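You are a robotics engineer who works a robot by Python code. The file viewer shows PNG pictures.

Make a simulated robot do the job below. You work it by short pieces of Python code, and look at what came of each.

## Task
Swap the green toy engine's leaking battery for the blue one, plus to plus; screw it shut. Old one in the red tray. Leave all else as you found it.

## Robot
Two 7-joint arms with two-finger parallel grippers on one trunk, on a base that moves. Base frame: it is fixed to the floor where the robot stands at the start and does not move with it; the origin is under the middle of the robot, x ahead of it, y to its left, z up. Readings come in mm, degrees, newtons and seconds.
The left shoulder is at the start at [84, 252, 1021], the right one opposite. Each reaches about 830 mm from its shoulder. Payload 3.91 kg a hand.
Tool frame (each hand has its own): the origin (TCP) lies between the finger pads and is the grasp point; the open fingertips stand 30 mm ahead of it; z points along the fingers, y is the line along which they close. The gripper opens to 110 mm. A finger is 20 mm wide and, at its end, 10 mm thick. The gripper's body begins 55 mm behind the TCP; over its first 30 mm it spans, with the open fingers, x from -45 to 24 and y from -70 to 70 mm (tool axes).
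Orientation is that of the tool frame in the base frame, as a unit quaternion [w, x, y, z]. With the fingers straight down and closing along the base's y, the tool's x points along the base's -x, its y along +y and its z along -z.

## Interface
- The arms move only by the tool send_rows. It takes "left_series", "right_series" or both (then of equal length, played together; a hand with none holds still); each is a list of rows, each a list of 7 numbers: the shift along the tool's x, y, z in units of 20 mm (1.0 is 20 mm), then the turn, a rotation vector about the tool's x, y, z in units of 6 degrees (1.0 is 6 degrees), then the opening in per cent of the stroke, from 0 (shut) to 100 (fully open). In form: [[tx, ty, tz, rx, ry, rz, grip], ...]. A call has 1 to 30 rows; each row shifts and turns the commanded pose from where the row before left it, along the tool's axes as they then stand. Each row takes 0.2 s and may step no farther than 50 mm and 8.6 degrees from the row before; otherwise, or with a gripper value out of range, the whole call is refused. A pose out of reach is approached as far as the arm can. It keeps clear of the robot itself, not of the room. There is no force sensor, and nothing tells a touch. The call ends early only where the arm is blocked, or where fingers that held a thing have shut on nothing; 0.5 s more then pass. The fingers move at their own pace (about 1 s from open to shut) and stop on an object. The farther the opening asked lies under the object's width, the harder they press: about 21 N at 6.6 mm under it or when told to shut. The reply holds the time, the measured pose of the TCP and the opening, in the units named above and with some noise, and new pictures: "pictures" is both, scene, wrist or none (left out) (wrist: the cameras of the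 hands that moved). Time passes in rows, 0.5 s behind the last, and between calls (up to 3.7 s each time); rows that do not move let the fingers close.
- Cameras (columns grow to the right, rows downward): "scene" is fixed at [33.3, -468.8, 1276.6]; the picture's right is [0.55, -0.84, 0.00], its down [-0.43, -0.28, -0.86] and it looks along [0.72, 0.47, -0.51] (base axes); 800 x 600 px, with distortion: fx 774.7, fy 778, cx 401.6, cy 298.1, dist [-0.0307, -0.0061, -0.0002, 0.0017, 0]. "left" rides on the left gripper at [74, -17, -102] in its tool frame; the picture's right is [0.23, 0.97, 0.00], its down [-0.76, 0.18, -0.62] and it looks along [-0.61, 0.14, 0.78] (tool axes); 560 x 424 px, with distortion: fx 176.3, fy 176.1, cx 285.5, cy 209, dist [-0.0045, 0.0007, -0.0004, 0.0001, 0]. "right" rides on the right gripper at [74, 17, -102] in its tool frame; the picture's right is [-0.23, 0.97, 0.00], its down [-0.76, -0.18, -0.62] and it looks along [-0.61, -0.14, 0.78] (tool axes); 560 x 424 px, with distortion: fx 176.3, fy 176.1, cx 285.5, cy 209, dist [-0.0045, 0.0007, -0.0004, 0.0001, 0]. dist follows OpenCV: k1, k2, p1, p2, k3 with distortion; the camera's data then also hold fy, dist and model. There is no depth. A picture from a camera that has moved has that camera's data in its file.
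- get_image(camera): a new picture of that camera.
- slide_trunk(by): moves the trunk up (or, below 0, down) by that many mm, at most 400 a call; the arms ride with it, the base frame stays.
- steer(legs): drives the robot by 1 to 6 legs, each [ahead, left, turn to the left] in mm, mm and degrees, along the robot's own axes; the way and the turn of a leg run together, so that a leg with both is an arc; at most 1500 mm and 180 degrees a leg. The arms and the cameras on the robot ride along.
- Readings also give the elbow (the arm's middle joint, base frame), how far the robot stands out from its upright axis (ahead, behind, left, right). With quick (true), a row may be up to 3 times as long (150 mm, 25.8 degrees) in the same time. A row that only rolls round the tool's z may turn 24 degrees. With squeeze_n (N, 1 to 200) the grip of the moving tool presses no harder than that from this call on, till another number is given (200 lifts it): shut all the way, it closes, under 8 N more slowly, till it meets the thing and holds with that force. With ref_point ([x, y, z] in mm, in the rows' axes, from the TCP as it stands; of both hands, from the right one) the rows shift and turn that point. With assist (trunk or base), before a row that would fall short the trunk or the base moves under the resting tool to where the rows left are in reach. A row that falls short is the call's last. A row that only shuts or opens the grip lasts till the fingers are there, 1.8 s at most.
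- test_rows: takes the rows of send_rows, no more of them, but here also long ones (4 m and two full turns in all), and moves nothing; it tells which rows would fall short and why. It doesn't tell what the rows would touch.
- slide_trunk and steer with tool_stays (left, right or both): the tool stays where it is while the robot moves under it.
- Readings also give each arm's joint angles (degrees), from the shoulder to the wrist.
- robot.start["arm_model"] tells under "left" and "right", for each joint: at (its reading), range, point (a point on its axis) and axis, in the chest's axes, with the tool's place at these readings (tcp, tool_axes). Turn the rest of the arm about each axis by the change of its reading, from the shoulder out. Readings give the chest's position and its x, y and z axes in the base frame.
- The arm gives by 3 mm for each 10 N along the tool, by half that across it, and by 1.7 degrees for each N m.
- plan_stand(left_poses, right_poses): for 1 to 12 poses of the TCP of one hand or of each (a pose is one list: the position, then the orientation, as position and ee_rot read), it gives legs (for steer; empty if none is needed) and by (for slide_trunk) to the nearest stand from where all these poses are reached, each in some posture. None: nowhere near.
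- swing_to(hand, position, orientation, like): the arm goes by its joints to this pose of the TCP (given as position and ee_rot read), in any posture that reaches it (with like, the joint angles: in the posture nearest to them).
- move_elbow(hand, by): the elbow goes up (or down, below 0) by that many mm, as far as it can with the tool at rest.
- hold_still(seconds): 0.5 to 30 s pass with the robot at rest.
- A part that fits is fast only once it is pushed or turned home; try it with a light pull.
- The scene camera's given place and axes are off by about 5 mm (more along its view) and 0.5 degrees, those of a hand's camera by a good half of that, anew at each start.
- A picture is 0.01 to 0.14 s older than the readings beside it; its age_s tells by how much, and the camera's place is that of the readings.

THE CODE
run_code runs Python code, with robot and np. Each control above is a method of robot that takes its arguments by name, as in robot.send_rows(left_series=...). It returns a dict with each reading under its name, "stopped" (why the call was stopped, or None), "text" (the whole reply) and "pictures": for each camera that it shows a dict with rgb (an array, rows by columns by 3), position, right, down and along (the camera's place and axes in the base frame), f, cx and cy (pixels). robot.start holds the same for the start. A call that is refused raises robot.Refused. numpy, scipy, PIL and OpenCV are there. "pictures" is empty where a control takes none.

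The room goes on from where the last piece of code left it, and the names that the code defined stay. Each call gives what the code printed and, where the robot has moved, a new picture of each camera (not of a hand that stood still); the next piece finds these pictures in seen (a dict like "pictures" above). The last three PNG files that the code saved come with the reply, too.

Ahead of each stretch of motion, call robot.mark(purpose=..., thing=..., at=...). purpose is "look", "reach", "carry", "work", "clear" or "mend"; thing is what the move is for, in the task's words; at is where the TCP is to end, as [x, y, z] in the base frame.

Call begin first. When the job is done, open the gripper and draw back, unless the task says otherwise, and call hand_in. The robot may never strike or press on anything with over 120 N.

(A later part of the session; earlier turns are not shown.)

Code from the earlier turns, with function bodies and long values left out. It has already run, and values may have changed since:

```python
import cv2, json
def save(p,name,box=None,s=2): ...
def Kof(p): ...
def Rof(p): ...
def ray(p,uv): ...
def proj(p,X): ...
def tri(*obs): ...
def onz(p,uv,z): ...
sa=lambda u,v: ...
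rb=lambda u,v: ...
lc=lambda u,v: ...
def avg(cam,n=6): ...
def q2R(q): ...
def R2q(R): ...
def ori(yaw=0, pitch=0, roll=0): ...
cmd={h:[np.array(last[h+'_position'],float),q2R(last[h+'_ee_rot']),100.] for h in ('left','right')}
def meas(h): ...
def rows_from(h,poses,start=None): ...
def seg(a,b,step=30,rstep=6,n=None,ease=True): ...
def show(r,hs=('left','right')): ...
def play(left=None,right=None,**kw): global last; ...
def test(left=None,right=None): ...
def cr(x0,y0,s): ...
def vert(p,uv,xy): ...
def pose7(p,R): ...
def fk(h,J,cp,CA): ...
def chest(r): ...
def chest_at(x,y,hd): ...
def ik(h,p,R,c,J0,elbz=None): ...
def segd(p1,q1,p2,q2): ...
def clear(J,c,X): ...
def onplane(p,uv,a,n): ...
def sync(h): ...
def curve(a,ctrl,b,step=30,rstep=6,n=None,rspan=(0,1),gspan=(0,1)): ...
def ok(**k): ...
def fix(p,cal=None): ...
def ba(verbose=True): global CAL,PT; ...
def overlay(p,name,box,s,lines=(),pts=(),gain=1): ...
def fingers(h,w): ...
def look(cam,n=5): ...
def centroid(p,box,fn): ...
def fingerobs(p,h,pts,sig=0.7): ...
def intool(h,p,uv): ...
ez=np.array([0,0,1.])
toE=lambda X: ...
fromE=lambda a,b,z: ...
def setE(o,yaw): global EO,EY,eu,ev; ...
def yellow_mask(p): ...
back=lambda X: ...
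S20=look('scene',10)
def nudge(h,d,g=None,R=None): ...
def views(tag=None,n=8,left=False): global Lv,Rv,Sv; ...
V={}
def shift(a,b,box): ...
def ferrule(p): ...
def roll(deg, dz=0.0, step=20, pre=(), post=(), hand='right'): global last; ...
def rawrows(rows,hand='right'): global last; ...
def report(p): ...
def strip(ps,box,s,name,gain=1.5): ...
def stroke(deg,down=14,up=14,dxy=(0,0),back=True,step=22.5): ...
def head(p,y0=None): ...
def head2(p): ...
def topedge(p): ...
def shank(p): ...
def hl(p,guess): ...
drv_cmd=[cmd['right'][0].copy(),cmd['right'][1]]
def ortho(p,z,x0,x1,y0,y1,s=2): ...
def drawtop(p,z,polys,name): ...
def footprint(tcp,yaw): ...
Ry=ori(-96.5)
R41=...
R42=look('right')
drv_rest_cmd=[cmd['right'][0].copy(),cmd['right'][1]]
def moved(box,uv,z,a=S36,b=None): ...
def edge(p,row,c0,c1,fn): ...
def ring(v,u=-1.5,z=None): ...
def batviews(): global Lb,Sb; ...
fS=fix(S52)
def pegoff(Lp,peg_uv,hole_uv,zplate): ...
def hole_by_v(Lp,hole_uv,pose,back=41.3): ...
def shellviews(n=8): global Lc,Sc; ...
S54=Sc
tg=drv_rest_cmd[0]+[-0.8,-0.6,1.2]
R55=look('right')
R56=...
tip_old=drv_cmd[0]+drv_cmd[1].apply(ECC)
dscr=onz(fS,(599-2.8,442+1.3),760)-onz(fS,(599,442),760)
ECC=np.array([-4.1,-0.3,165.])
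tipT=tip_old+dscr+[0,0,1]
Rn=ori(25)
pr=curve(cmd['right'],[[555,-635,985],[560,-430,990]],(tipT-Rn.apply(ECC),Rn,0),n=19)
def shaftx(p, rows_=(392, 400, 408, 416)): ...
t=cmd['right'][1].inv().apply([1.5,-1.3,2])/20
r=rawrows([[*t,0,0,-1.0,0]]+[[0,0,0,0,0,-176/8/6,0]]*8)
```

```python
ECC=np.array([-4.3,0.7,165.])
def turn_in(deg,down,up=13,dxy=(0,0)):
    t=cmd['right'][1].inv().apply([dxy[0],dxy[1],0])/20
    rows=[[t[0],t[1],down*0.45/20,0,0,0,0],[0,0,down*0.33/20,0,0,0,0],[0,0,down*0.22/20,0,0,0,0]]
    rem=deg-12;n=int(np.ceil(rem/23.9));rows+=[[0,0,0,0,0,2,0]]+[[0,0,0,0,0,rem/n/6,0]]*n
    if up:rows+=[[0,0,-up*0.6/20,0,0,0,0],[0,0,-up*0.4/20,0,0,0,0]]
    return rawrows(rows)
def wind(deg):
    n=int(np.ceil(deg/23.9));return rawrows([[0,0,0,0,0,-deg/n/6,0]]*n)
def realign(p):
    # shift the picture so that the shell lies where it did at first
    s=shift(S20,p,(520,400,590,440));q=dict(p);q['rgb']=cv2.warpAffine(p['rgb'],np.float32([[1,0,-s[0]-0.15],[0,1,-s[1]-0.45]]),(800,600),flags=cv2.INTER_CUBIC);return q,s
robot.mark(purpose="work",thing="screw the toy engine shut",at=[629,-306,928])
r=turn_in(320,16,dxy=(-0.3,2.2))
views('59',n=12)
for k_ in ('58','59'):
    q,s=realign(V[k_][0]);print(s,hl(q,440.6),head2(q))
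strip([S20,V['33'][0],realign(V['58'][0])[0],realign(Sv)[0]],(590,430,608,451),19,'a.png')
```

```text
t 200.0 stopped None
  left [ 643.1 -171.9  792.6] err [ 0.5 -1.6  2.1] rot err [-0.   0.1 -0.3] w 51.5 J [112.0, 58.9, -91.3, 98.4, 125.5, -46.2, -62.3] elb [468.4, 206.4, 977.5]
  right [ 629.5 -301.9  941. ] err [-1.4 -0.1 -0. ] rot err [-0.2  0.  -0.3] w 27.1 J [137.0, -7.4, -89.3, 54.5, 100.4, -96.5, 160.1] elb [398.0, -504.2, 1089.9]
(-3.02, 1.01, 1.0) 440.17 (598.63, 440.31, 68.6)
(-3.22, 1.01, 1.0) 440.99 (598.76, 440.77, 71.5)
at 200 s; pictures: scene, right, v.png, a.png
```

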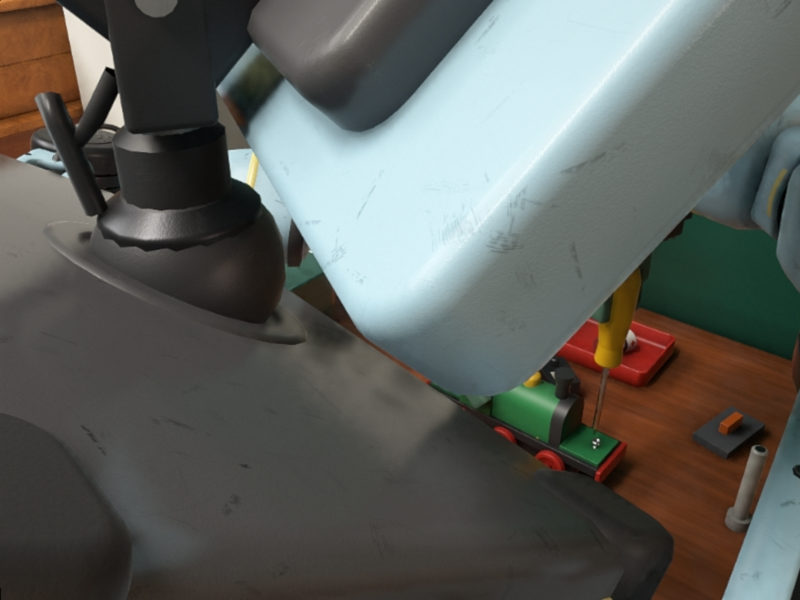

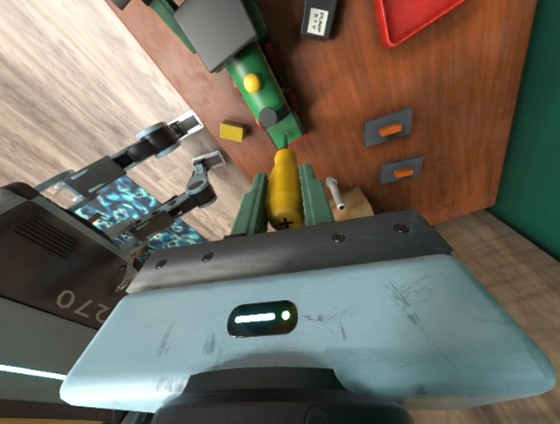

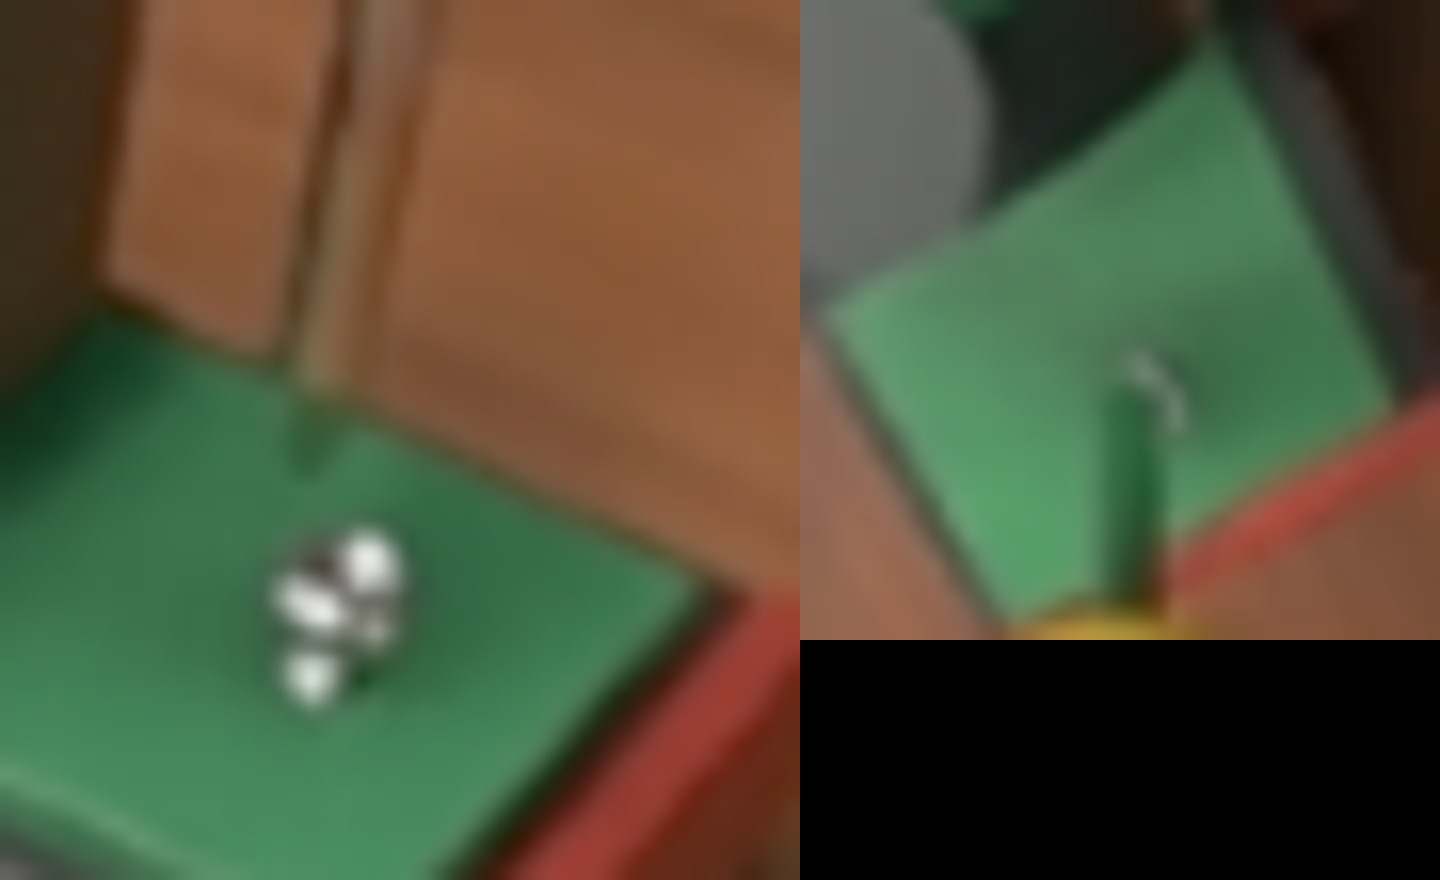

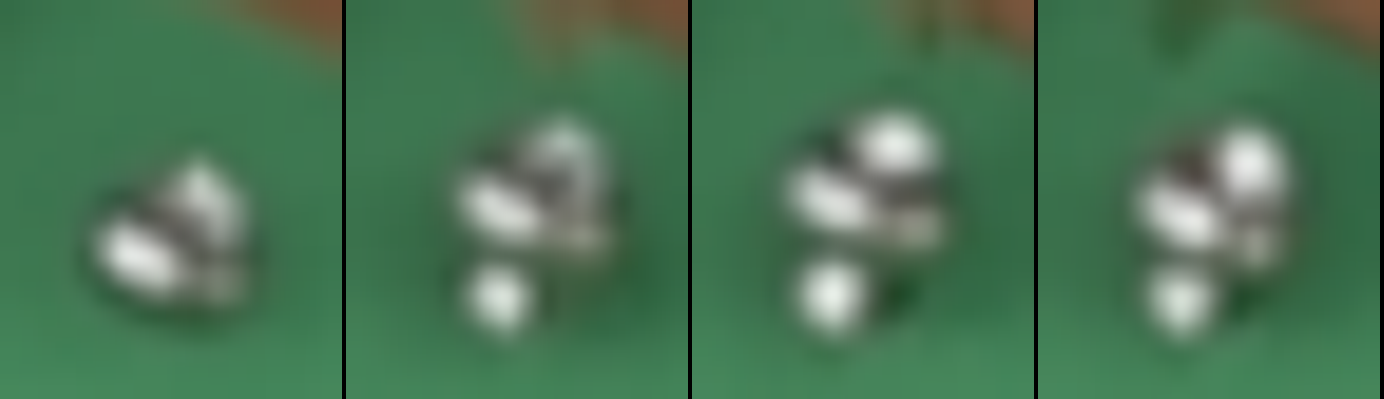

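```python
def tipoff(p):
    # scene px by which the shaft's line misses the head (+: to the picture's right)
    xs=shaftx(p);k=np.polyfit([392,400,408,416],xs,1);s=shift(S20,p,(520,400,590,440))
    return round(float(np.mean(xs)-0.148*(441+s[1]-404)-(599.0+s[0]+0.15)),2)
print([tipoff(V[k_][0]) for k_ in ('57','58','59')])
r=wind(320)
views('60',n=8);print(tipoff(Sv))
```

```text
[-2.28, 1.77, -2.51]
t 203.3 stopped None
  left [ 643.2 -172.   792.6] err [ 0.6 -1.7  2.1] rot err [ 0.1  0.1 -0.2] w 51.5 J [112.0, 58.8, -91.4, 98.2, 125.6, -46.2, -62.5] elb [469.2, 206.1, 977.5]
  right [ 633.8 -303.1  940. ] err [ 0.5  0.4 -1. ] rot err [-0.   0.1 -0.5] w 27.1 J [132.9, -8.0, -81.8, 53.1, 92.5, -100.6, -160.4] elb [400.8, -500.2, 1072.6]
-0.84
at 203 s; pictures: scene, right, v.png
```

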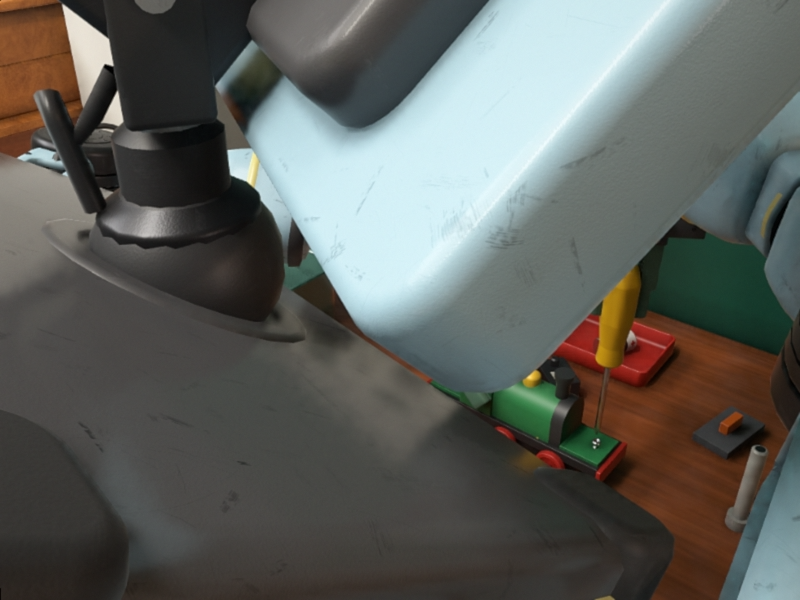

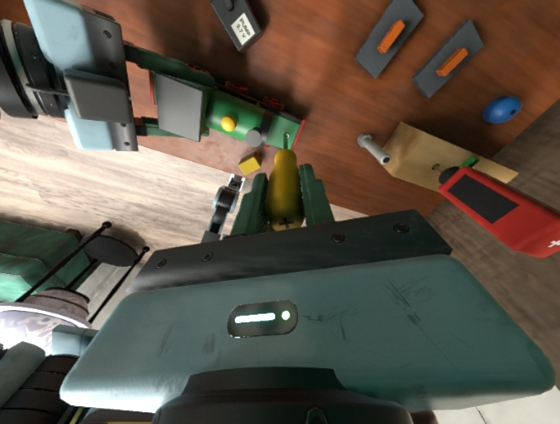

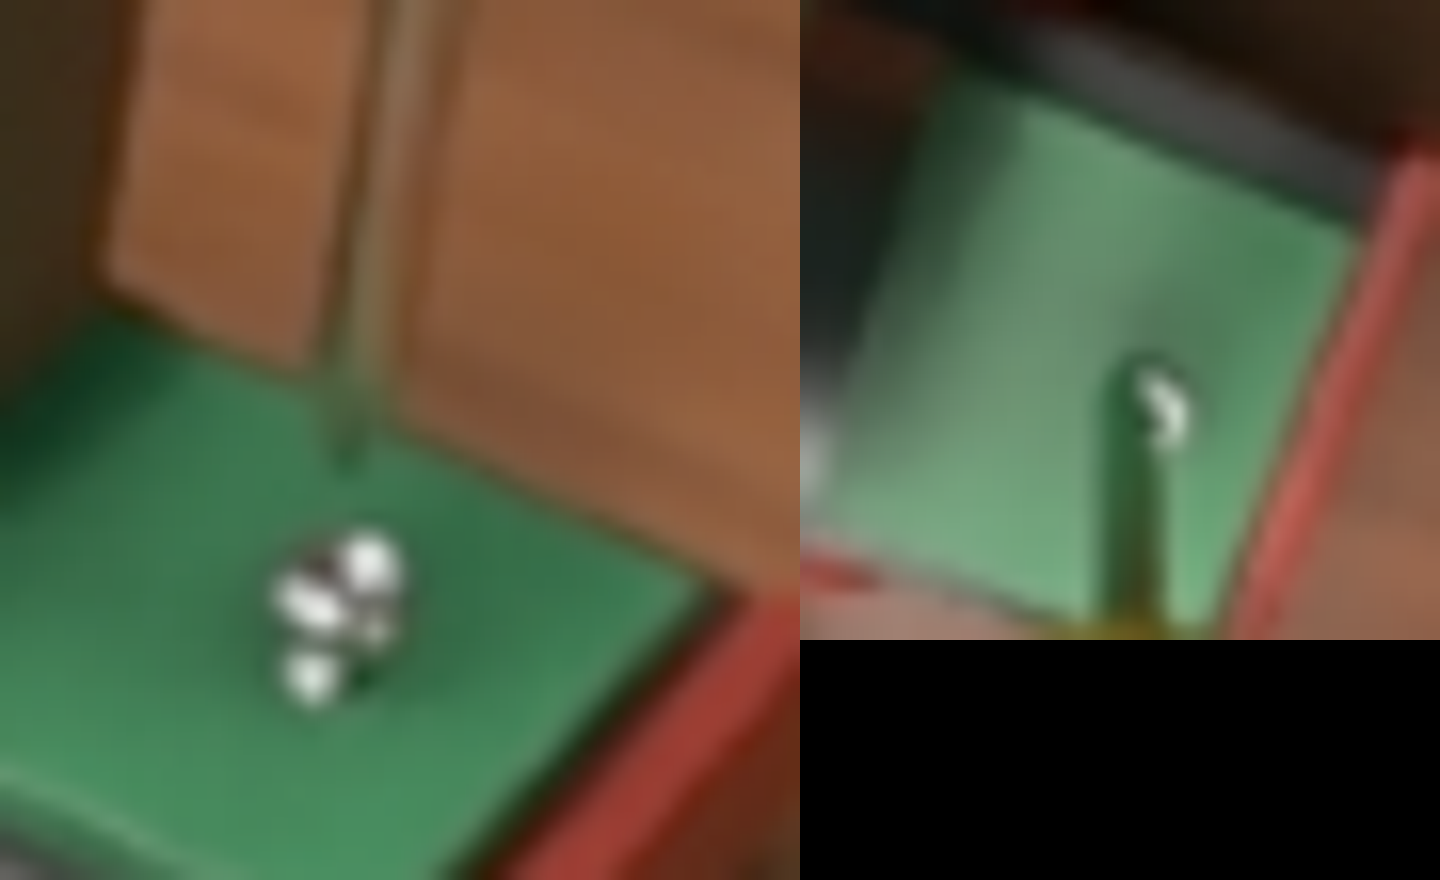

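```python
HH=[440.17,440.99];ps=[S20,realign(V['59'][0])[0]];k=61;dxy=(-0.3,-0.8)
for i in range(2):
    if i:
        wind(320);o=tipoff(look('scene',6));print('tip off',o);dxy=-0.5*o*np.array([0.26,-0.97])
        if abs(o)>3:break
    r=turn_in(320,13.7,dxy=dxy)
    views(str(k),n=12);k+=1;q,s=realign(Sv);ps.append(q);HH.append(hl(q,HH[-1]+0.4));print('head',HH,s,head2(q))
    if r['stopped'] or HH[-1]-HH[-2]<0.15:break
strip(ps,(590,430,608,451),19,'a.png')
```

```text
t 207.6 stopped None
  left [ 643.1 -171.9  792.6] err [ 0.5 -1.6  2.1] rot err [ 0.1  0.1 -0.2] w 51.5 J [111.9, 58.8, -91.3, 98.3, 125.4, -46.1, -62.3] elb [469.7, 208.3, 977.3]
  right [ 630.5 -302.7  938.9] err [-0.1 -0.1 -1.4] rot err [-0.1  0.1 -0.2] w 27.1 J [135.2, -7.6, -86.3, 54.0, 97.2, -98.1, 159.8] elb [403.4, -501.4, 1083.3]
head [440.17, 440.99, 441.47] (-3.25, 1.04, 1.0) (598.71, 441.09, 63.1)
t 210.8 stopped None
  left [ 643.2 -172.   792.6] err [ 0.6 -1.7  2.1] rot err [ 0.2  0.2 -0.3] w 51.5 J [112.2, 58.9, -91.2, 98.4, 125.4, -46.3, -62.2] elb [466.6, 205.3, 977.9]
  right [ 632.1 -303.4  941.5] err [-0.9  0.9  1.2] rot err [-0.2  0.1 -0.4] w 27.1 J [133.0, -8.0, -81.4, 53.3, 92.2, -101.0, -160.3] elb [401.7, -498.1, 1072.1]
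tip off -1.0
t 214.9 stopped None
  left [ 643.1 -171.9  792.6] err [ 0.5 -1.6  2.1] rot err [ 0.1  0.1 -0.1] w 51.5 J [111.7, 58.8, -91.4, 98.2, 125.5, -46.1, -62.6] elb [469.3, 205.1, 978.7]
  right [ 629.5 -302.9  939.8] err [-1.2  0.2  0.2] rot err [ 0.1 -0.2 -0.3] w 27.1 J [133.9, -7.1, -84.6, 55.1, 95.3, -98.7, 160.3] elb [400.9, -505.1, 1080.3]
head [440.17, 440.99, 441.47, 441.99] (-3.28, 1.02, 1.0) (598.89, 441.19, 53.6)
at 215 s; pictures: scene, right, v.png, a.png
```

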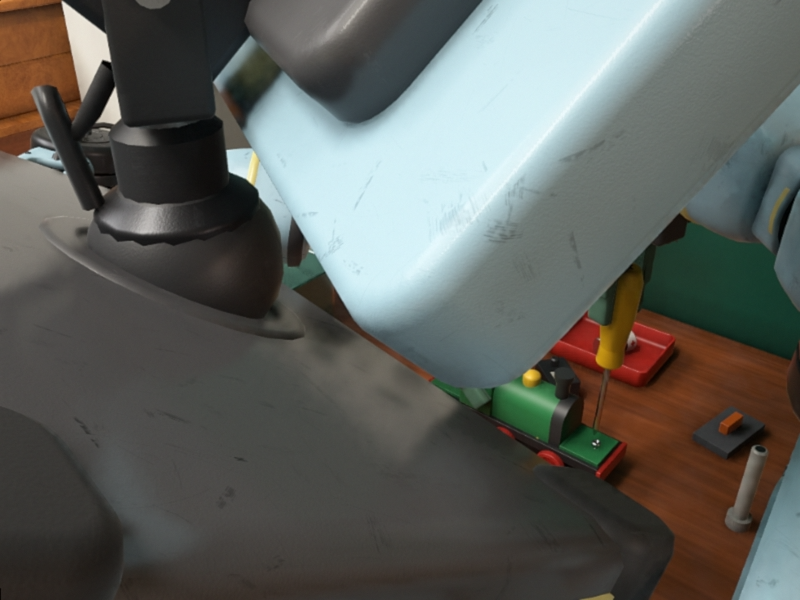

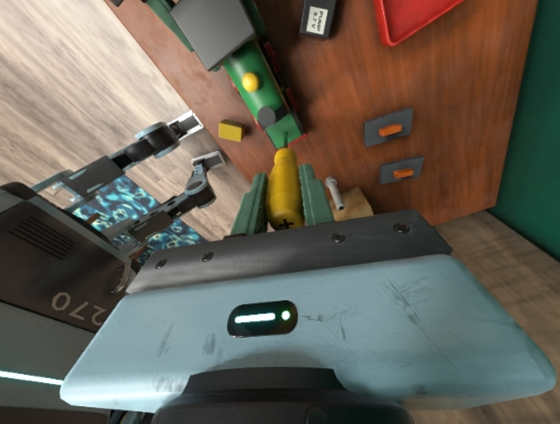

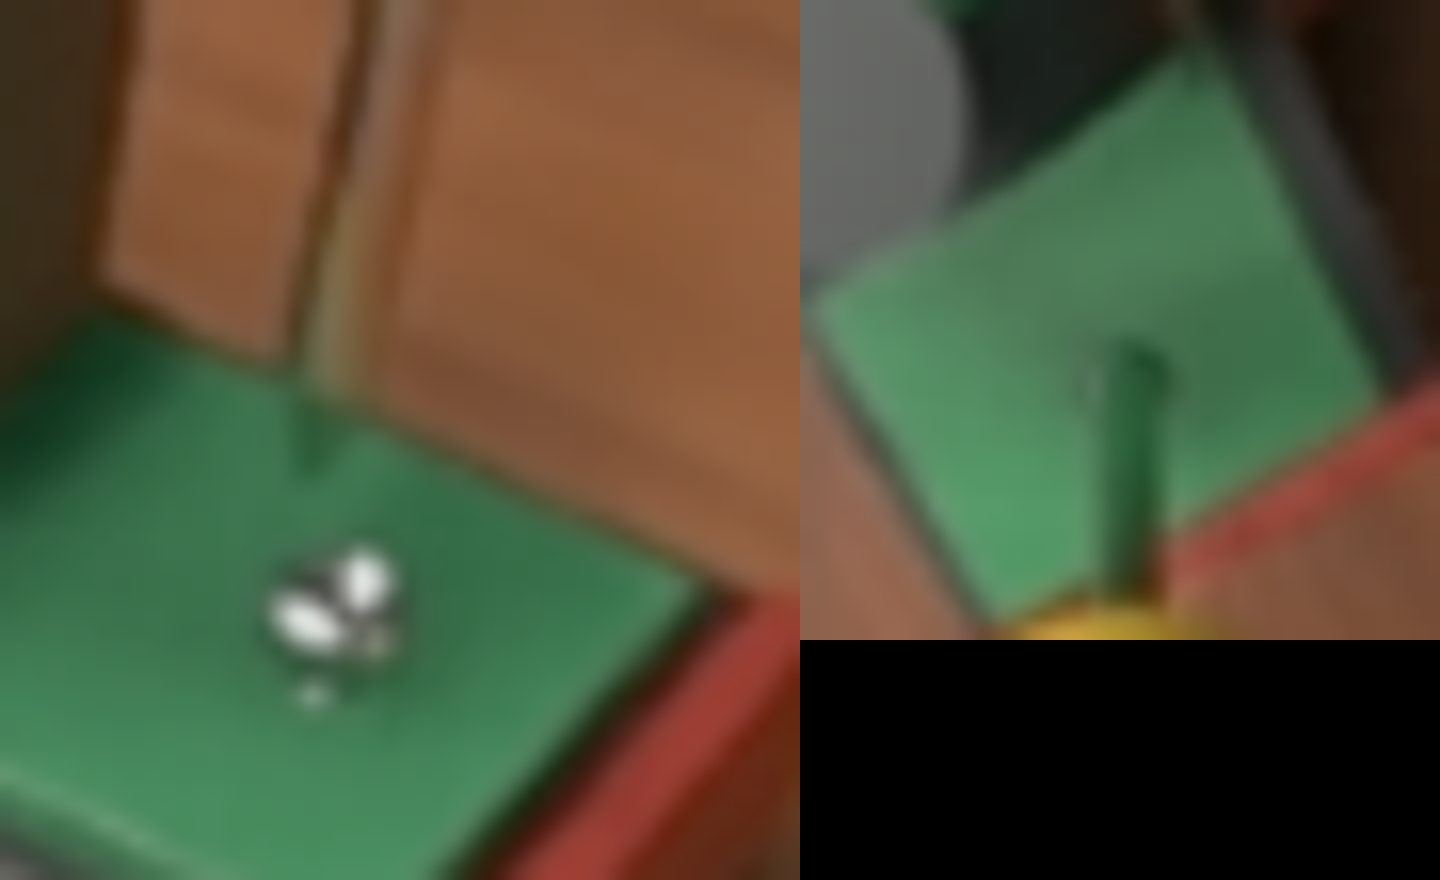

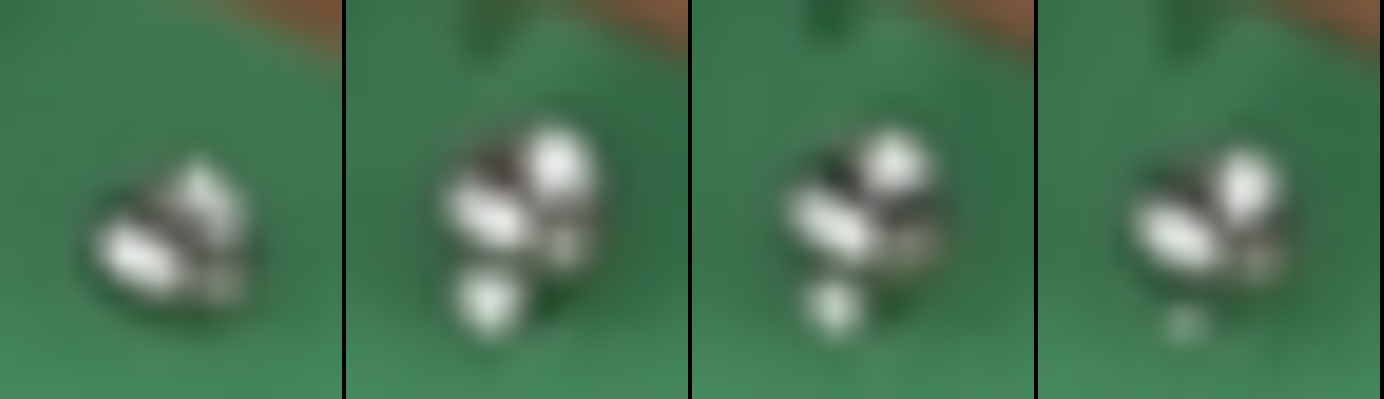

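```python
wind(320);o=tipoff(look('scene',6));print('tip off',o)
if abs(o)<3:
    r=turn_in(320,13.7,dxy=-0.6*o*np.array([0.26,-0.97]))
    views('63',n=14);q,s=realign(Sv);HH.append(hl(q,HH[-1]+0.4));print('head',HH,s,head2(q))
    strip([S20,V['26'][0],V['27'][0],q],(590,430,608,451),19,'a.png')
    print('plate offsets',shift(S20,q,(606,432,622,452)),shift(S20,q,(572,418,596,436)),shift(S20,q,(566,444,612,468)))
```

```text
t 218.2 stopped None
  left [ 643.3 -172.   792.6] err [ 0.7 -1.7  2.1] rot err [-0.  0. -0.] w 51.5 J [112.7, 58.6, -92.9, 98.0, 126.4, -45.6, -63.3] elb [470.6, 207.0, 981.4]
  right [ 632.4 -303.8  939.1] err [-0.8  0.9 -0.5] rot err [ 0.1  0.1 -0. ] w 27.1 J [131.8, -7.7, -80.7, 53.6, 91.1, -101.0, -160.8] elb [405.4, -500.1, 1070.2]
tip off 0.36
t 222.3 stopped None
  left [ 643.3 -172.   792.6] err [ 0.7 -1.7  2.1] rot err [-0.1  0.2 -0.2] w 51.5 J [112.8, 58.7, -92.8, 98.2, 126.4, -45.5, -63.1] elb [470.6, 207.0, 981.4]
  right [ 629.4 -303.9  938.2] err [-1.2 -1.  -0.7] rot err [-0.2  0.  -0.4] w 26.9 J [133.2, -7.1, -83.5, 55.2, 94.0, -99.4, 160.6] elb [401.9, -508.3, 1074.5]
head [440.17, 440.99, 441.47, 441.99, 441.81] (-2.97, 0.92, 1.0) (598.65, 441.37, 60.7)
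plate offsets (-1.42, 1.66, 0.93) (0.01, -0.61, 0.99) (-0.3, -0.3, 0.93)
at 222 s; pictures: scene, v.png, a.png
```

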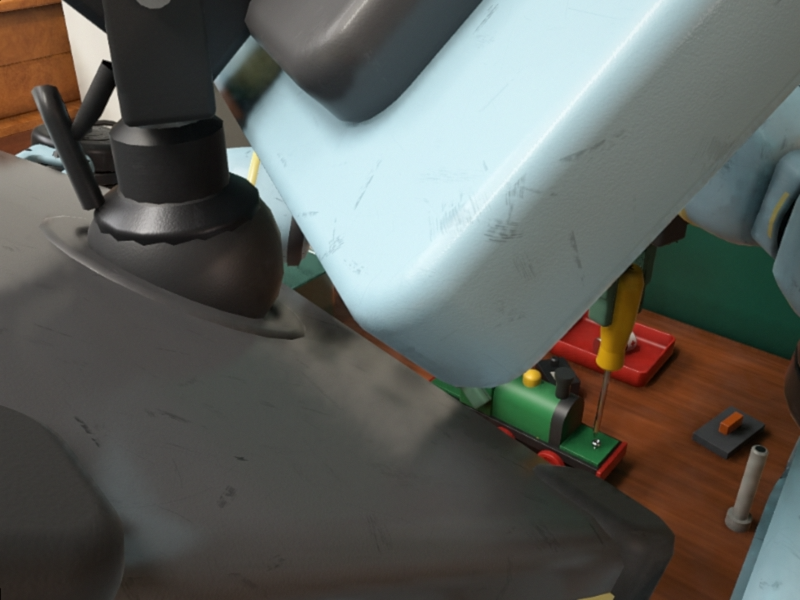

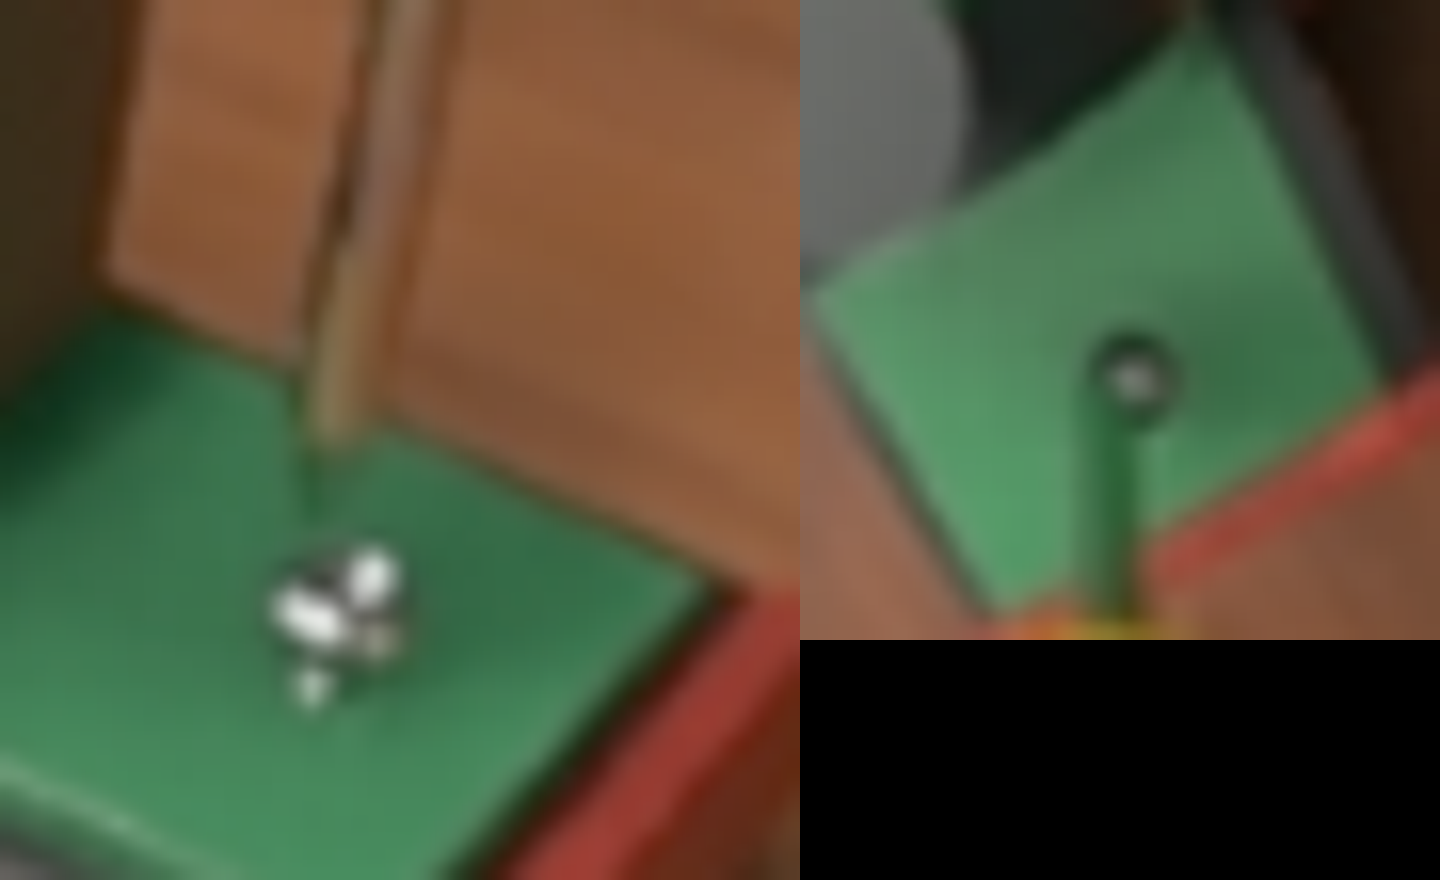

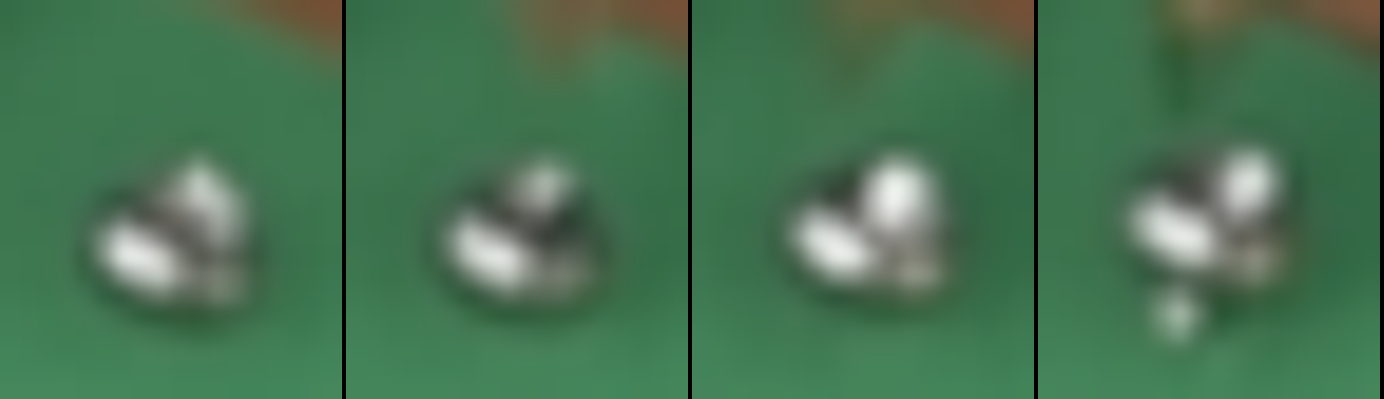

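```python
strip([R41,R56,V['62'][1],V['63'][1]],(262,115,308,235),7,'a.png',1.3)
for p in (R56,V['58'][1],V['59'][1],V['60'][1],V['61'][1],V['62'][1],V['63'][1]):
    print(shift(R41,p,(272,208,298,228)),centroid(p,(270,145,302,158),lambda im:np.clip((im[...,0]+im[...,1])/2-im[...,2]*1.6-10,0,20)*(im[...,0]>im[...,1])))
strip([V['62'][0],V['63'][0]],(560,400,635,485),8,'b.png',1.7)
```

```text
(2.11, 2.88, 0.91) (np.float64(282.5047506919486), np.float64(152.14363613830707))
(0.41, -4.32, 0.59) (np.float64(285.73091201583964), np.float64(153.55692364806336))
(2.53, 4.37, 0.86) (np.float64(287.1579774449991), np.float64(152.4575707154742))
(0.58, -3.45, 0.6) (np.float64(285.2499545757374), np.float64(153.51117436860278))
(2.65, 4.98, 0.87) (np.float64(286.73560508644096), np.float64(152.40287898271183))
(2.5, 5.37, 0.85) (np.float64(286.62867122636334), np.float64(152.41979079038808))
(2.87, 5.36, 0.87) (np.float64(286.77383775437045), np.float64(152.53247302340117))
at 222 s; pictures: a.png, b.png
```

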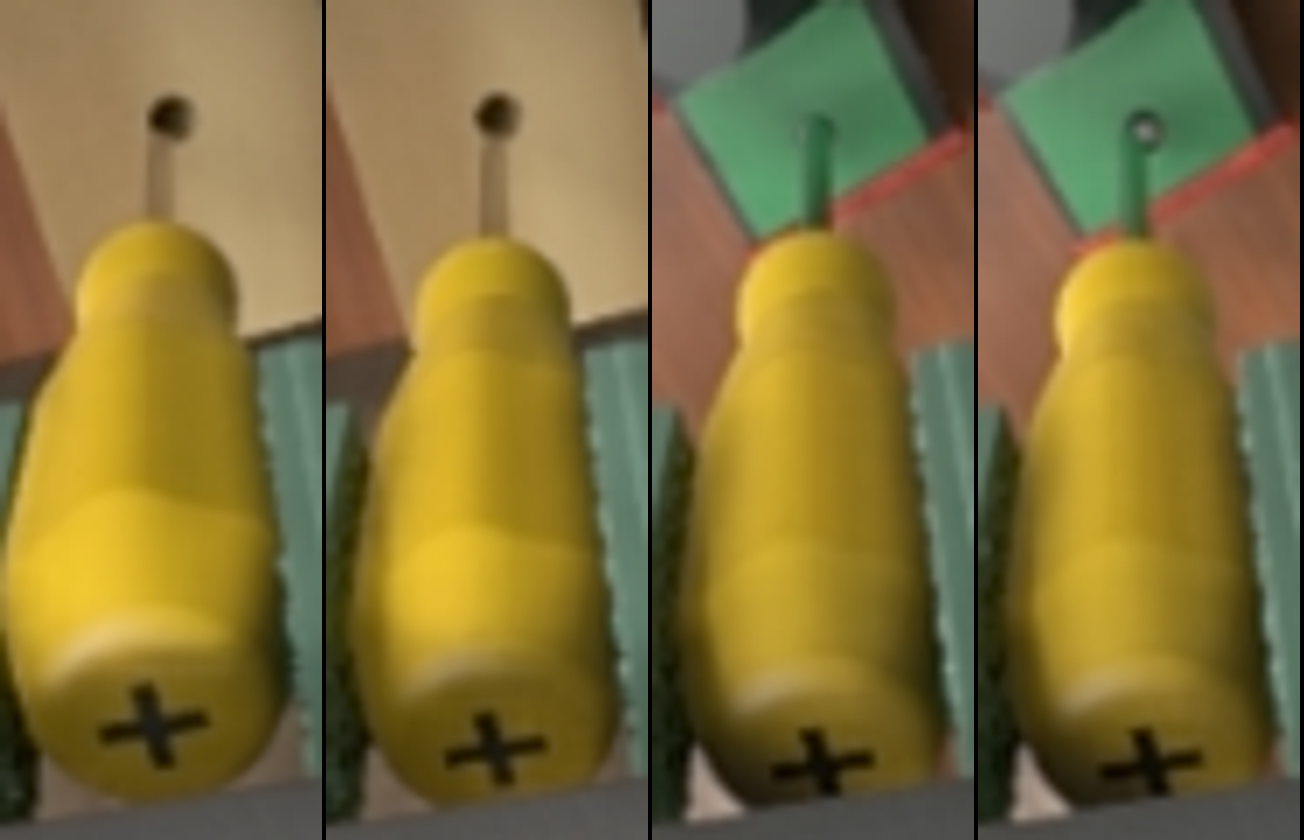

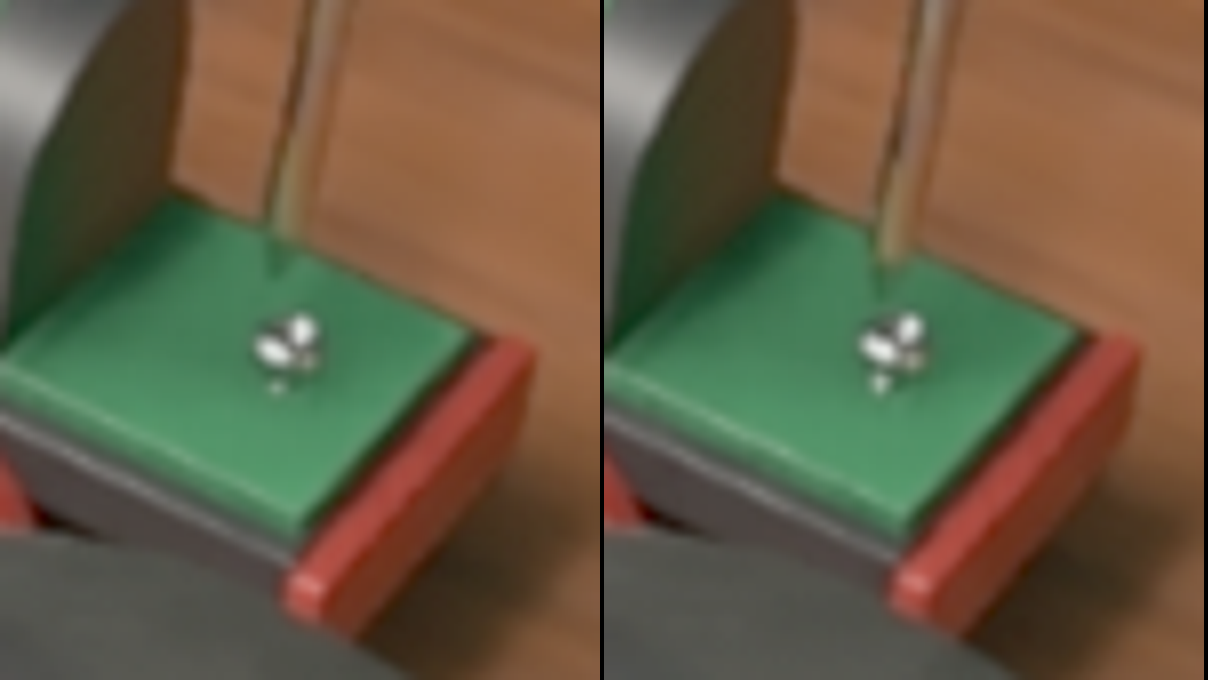

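```python
import inspect
views('64',10)
print(tipoff(Sv), meas('right'))
for k in ['57','58','59','60','61','62','63','64']:
    S_,R_,m=V[k]
    print(k,tipoff(S_),np.round(m[0],1),np.round(m[1].as_euler('zyx',degrees=True),1), m[2:])
save(Sv,'s.png');save(Rv,'r.png')
```

```text
-1.25 (array([ 629.4, -303.9,  938.2]), Rotation.from_matrix(array([[ 0.4,  0.9, -0. ],
                            [ 0.9, -0.4, -0. ],
                            [-0. ,  0. , -1. ]])))
57 -2.28 [ 622.5 -307.5  941.5] [155.4  -0.2 179.8] ()
58 1.77 [ 633.1 -306.3  943.6] [ -27.     0.1 -180. ] ()
59 -2.51 [ 629.5 -301.9  941. ] [-66.7  -0.  179.8] ()
60 -0.84 [ 633.8 -303.1  940. ] [-26.5  -0.1 180. ] ()
61 -2.39 [ 630.5 -302.7  938.9] [-66.8  -0.1 179.9] ()
62 -1.7 [ 629.5 -302.9  939.8] [ -66.7    0.2 -179.9] ()
63 -1.27 [ 629.4 -303.9  938.2] [-66.6  -0.  179.8] ()
64 -1.25 [ 629.4 -303.9  938.2] [-66.6  -0.  179.8] ()
at 222 s; pictures: v.png, s.png, r.png
```

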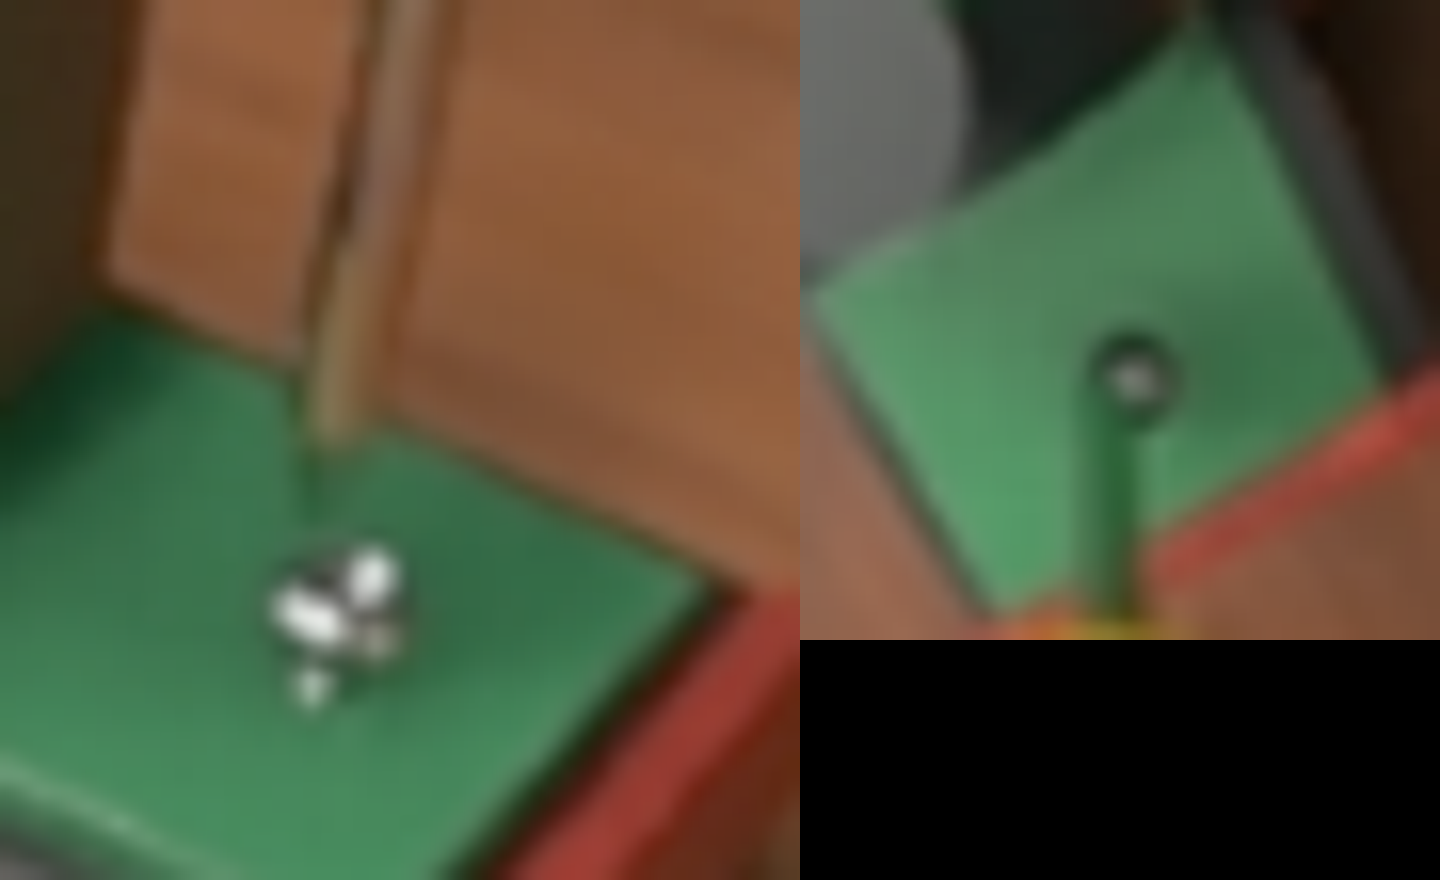

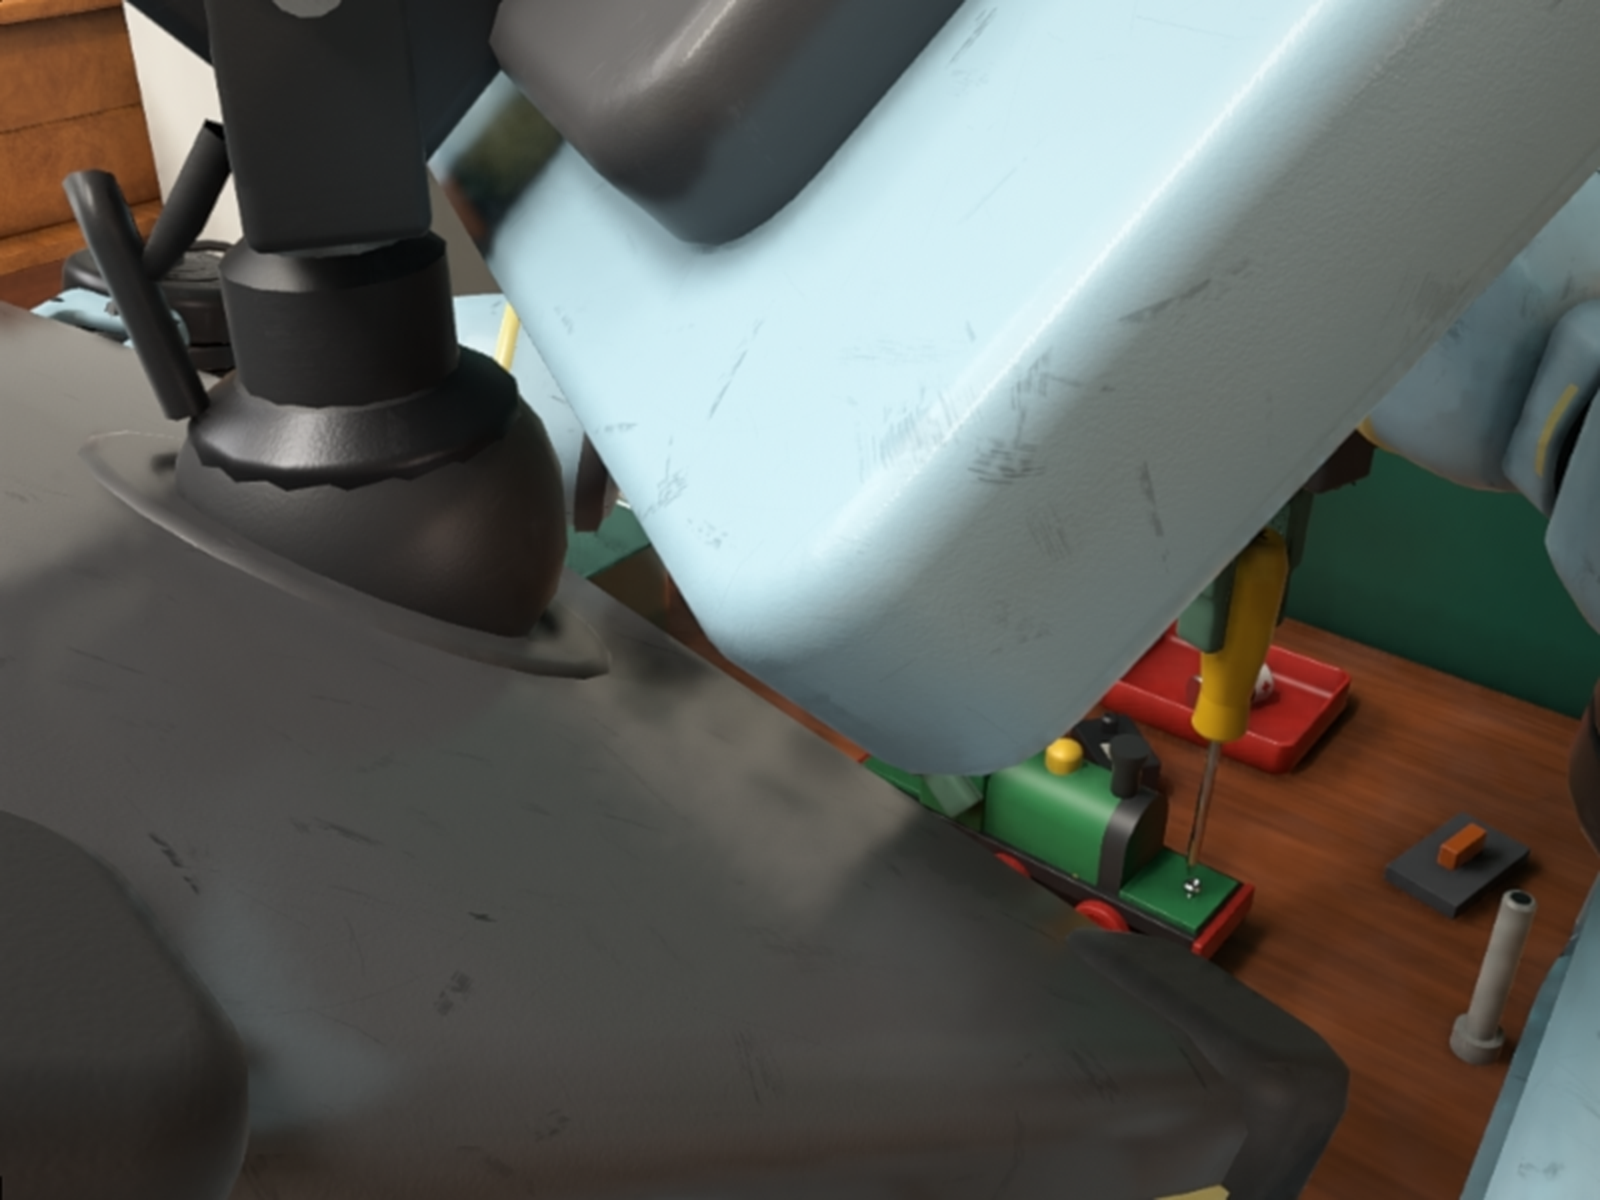

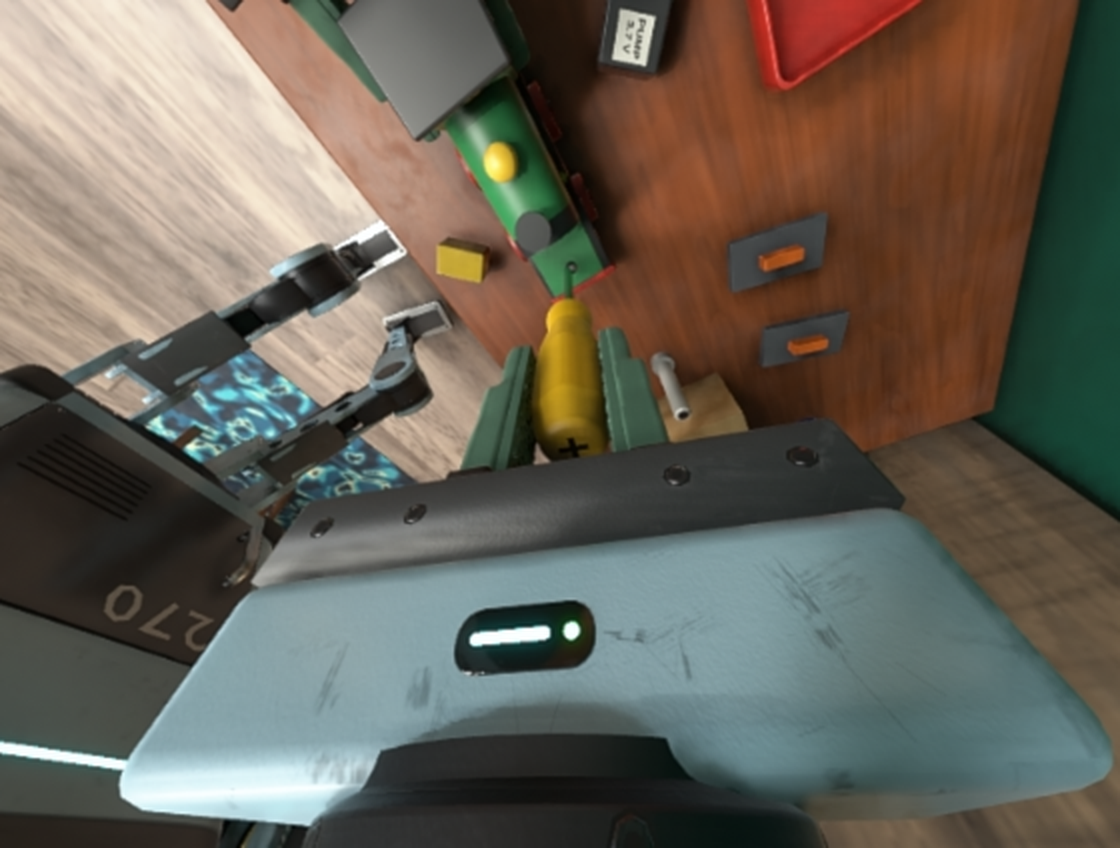

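```python
ks=['58','59','60','61','62','63','64']
strip([V[k][1] for k in ks],(270,120,300,175),8,'a.png',1.3)
strip([S20]+[realign(V[k][0])[0] for k in ks],(585,415,610,455),9,'b.png',1.5)
strip([V[k][1] for k in ['59','62','64']],(250,120,320,240),7,'c.png',1.3)
```

```text
at 222 s; pictures: a.png, b.png, c.png
```

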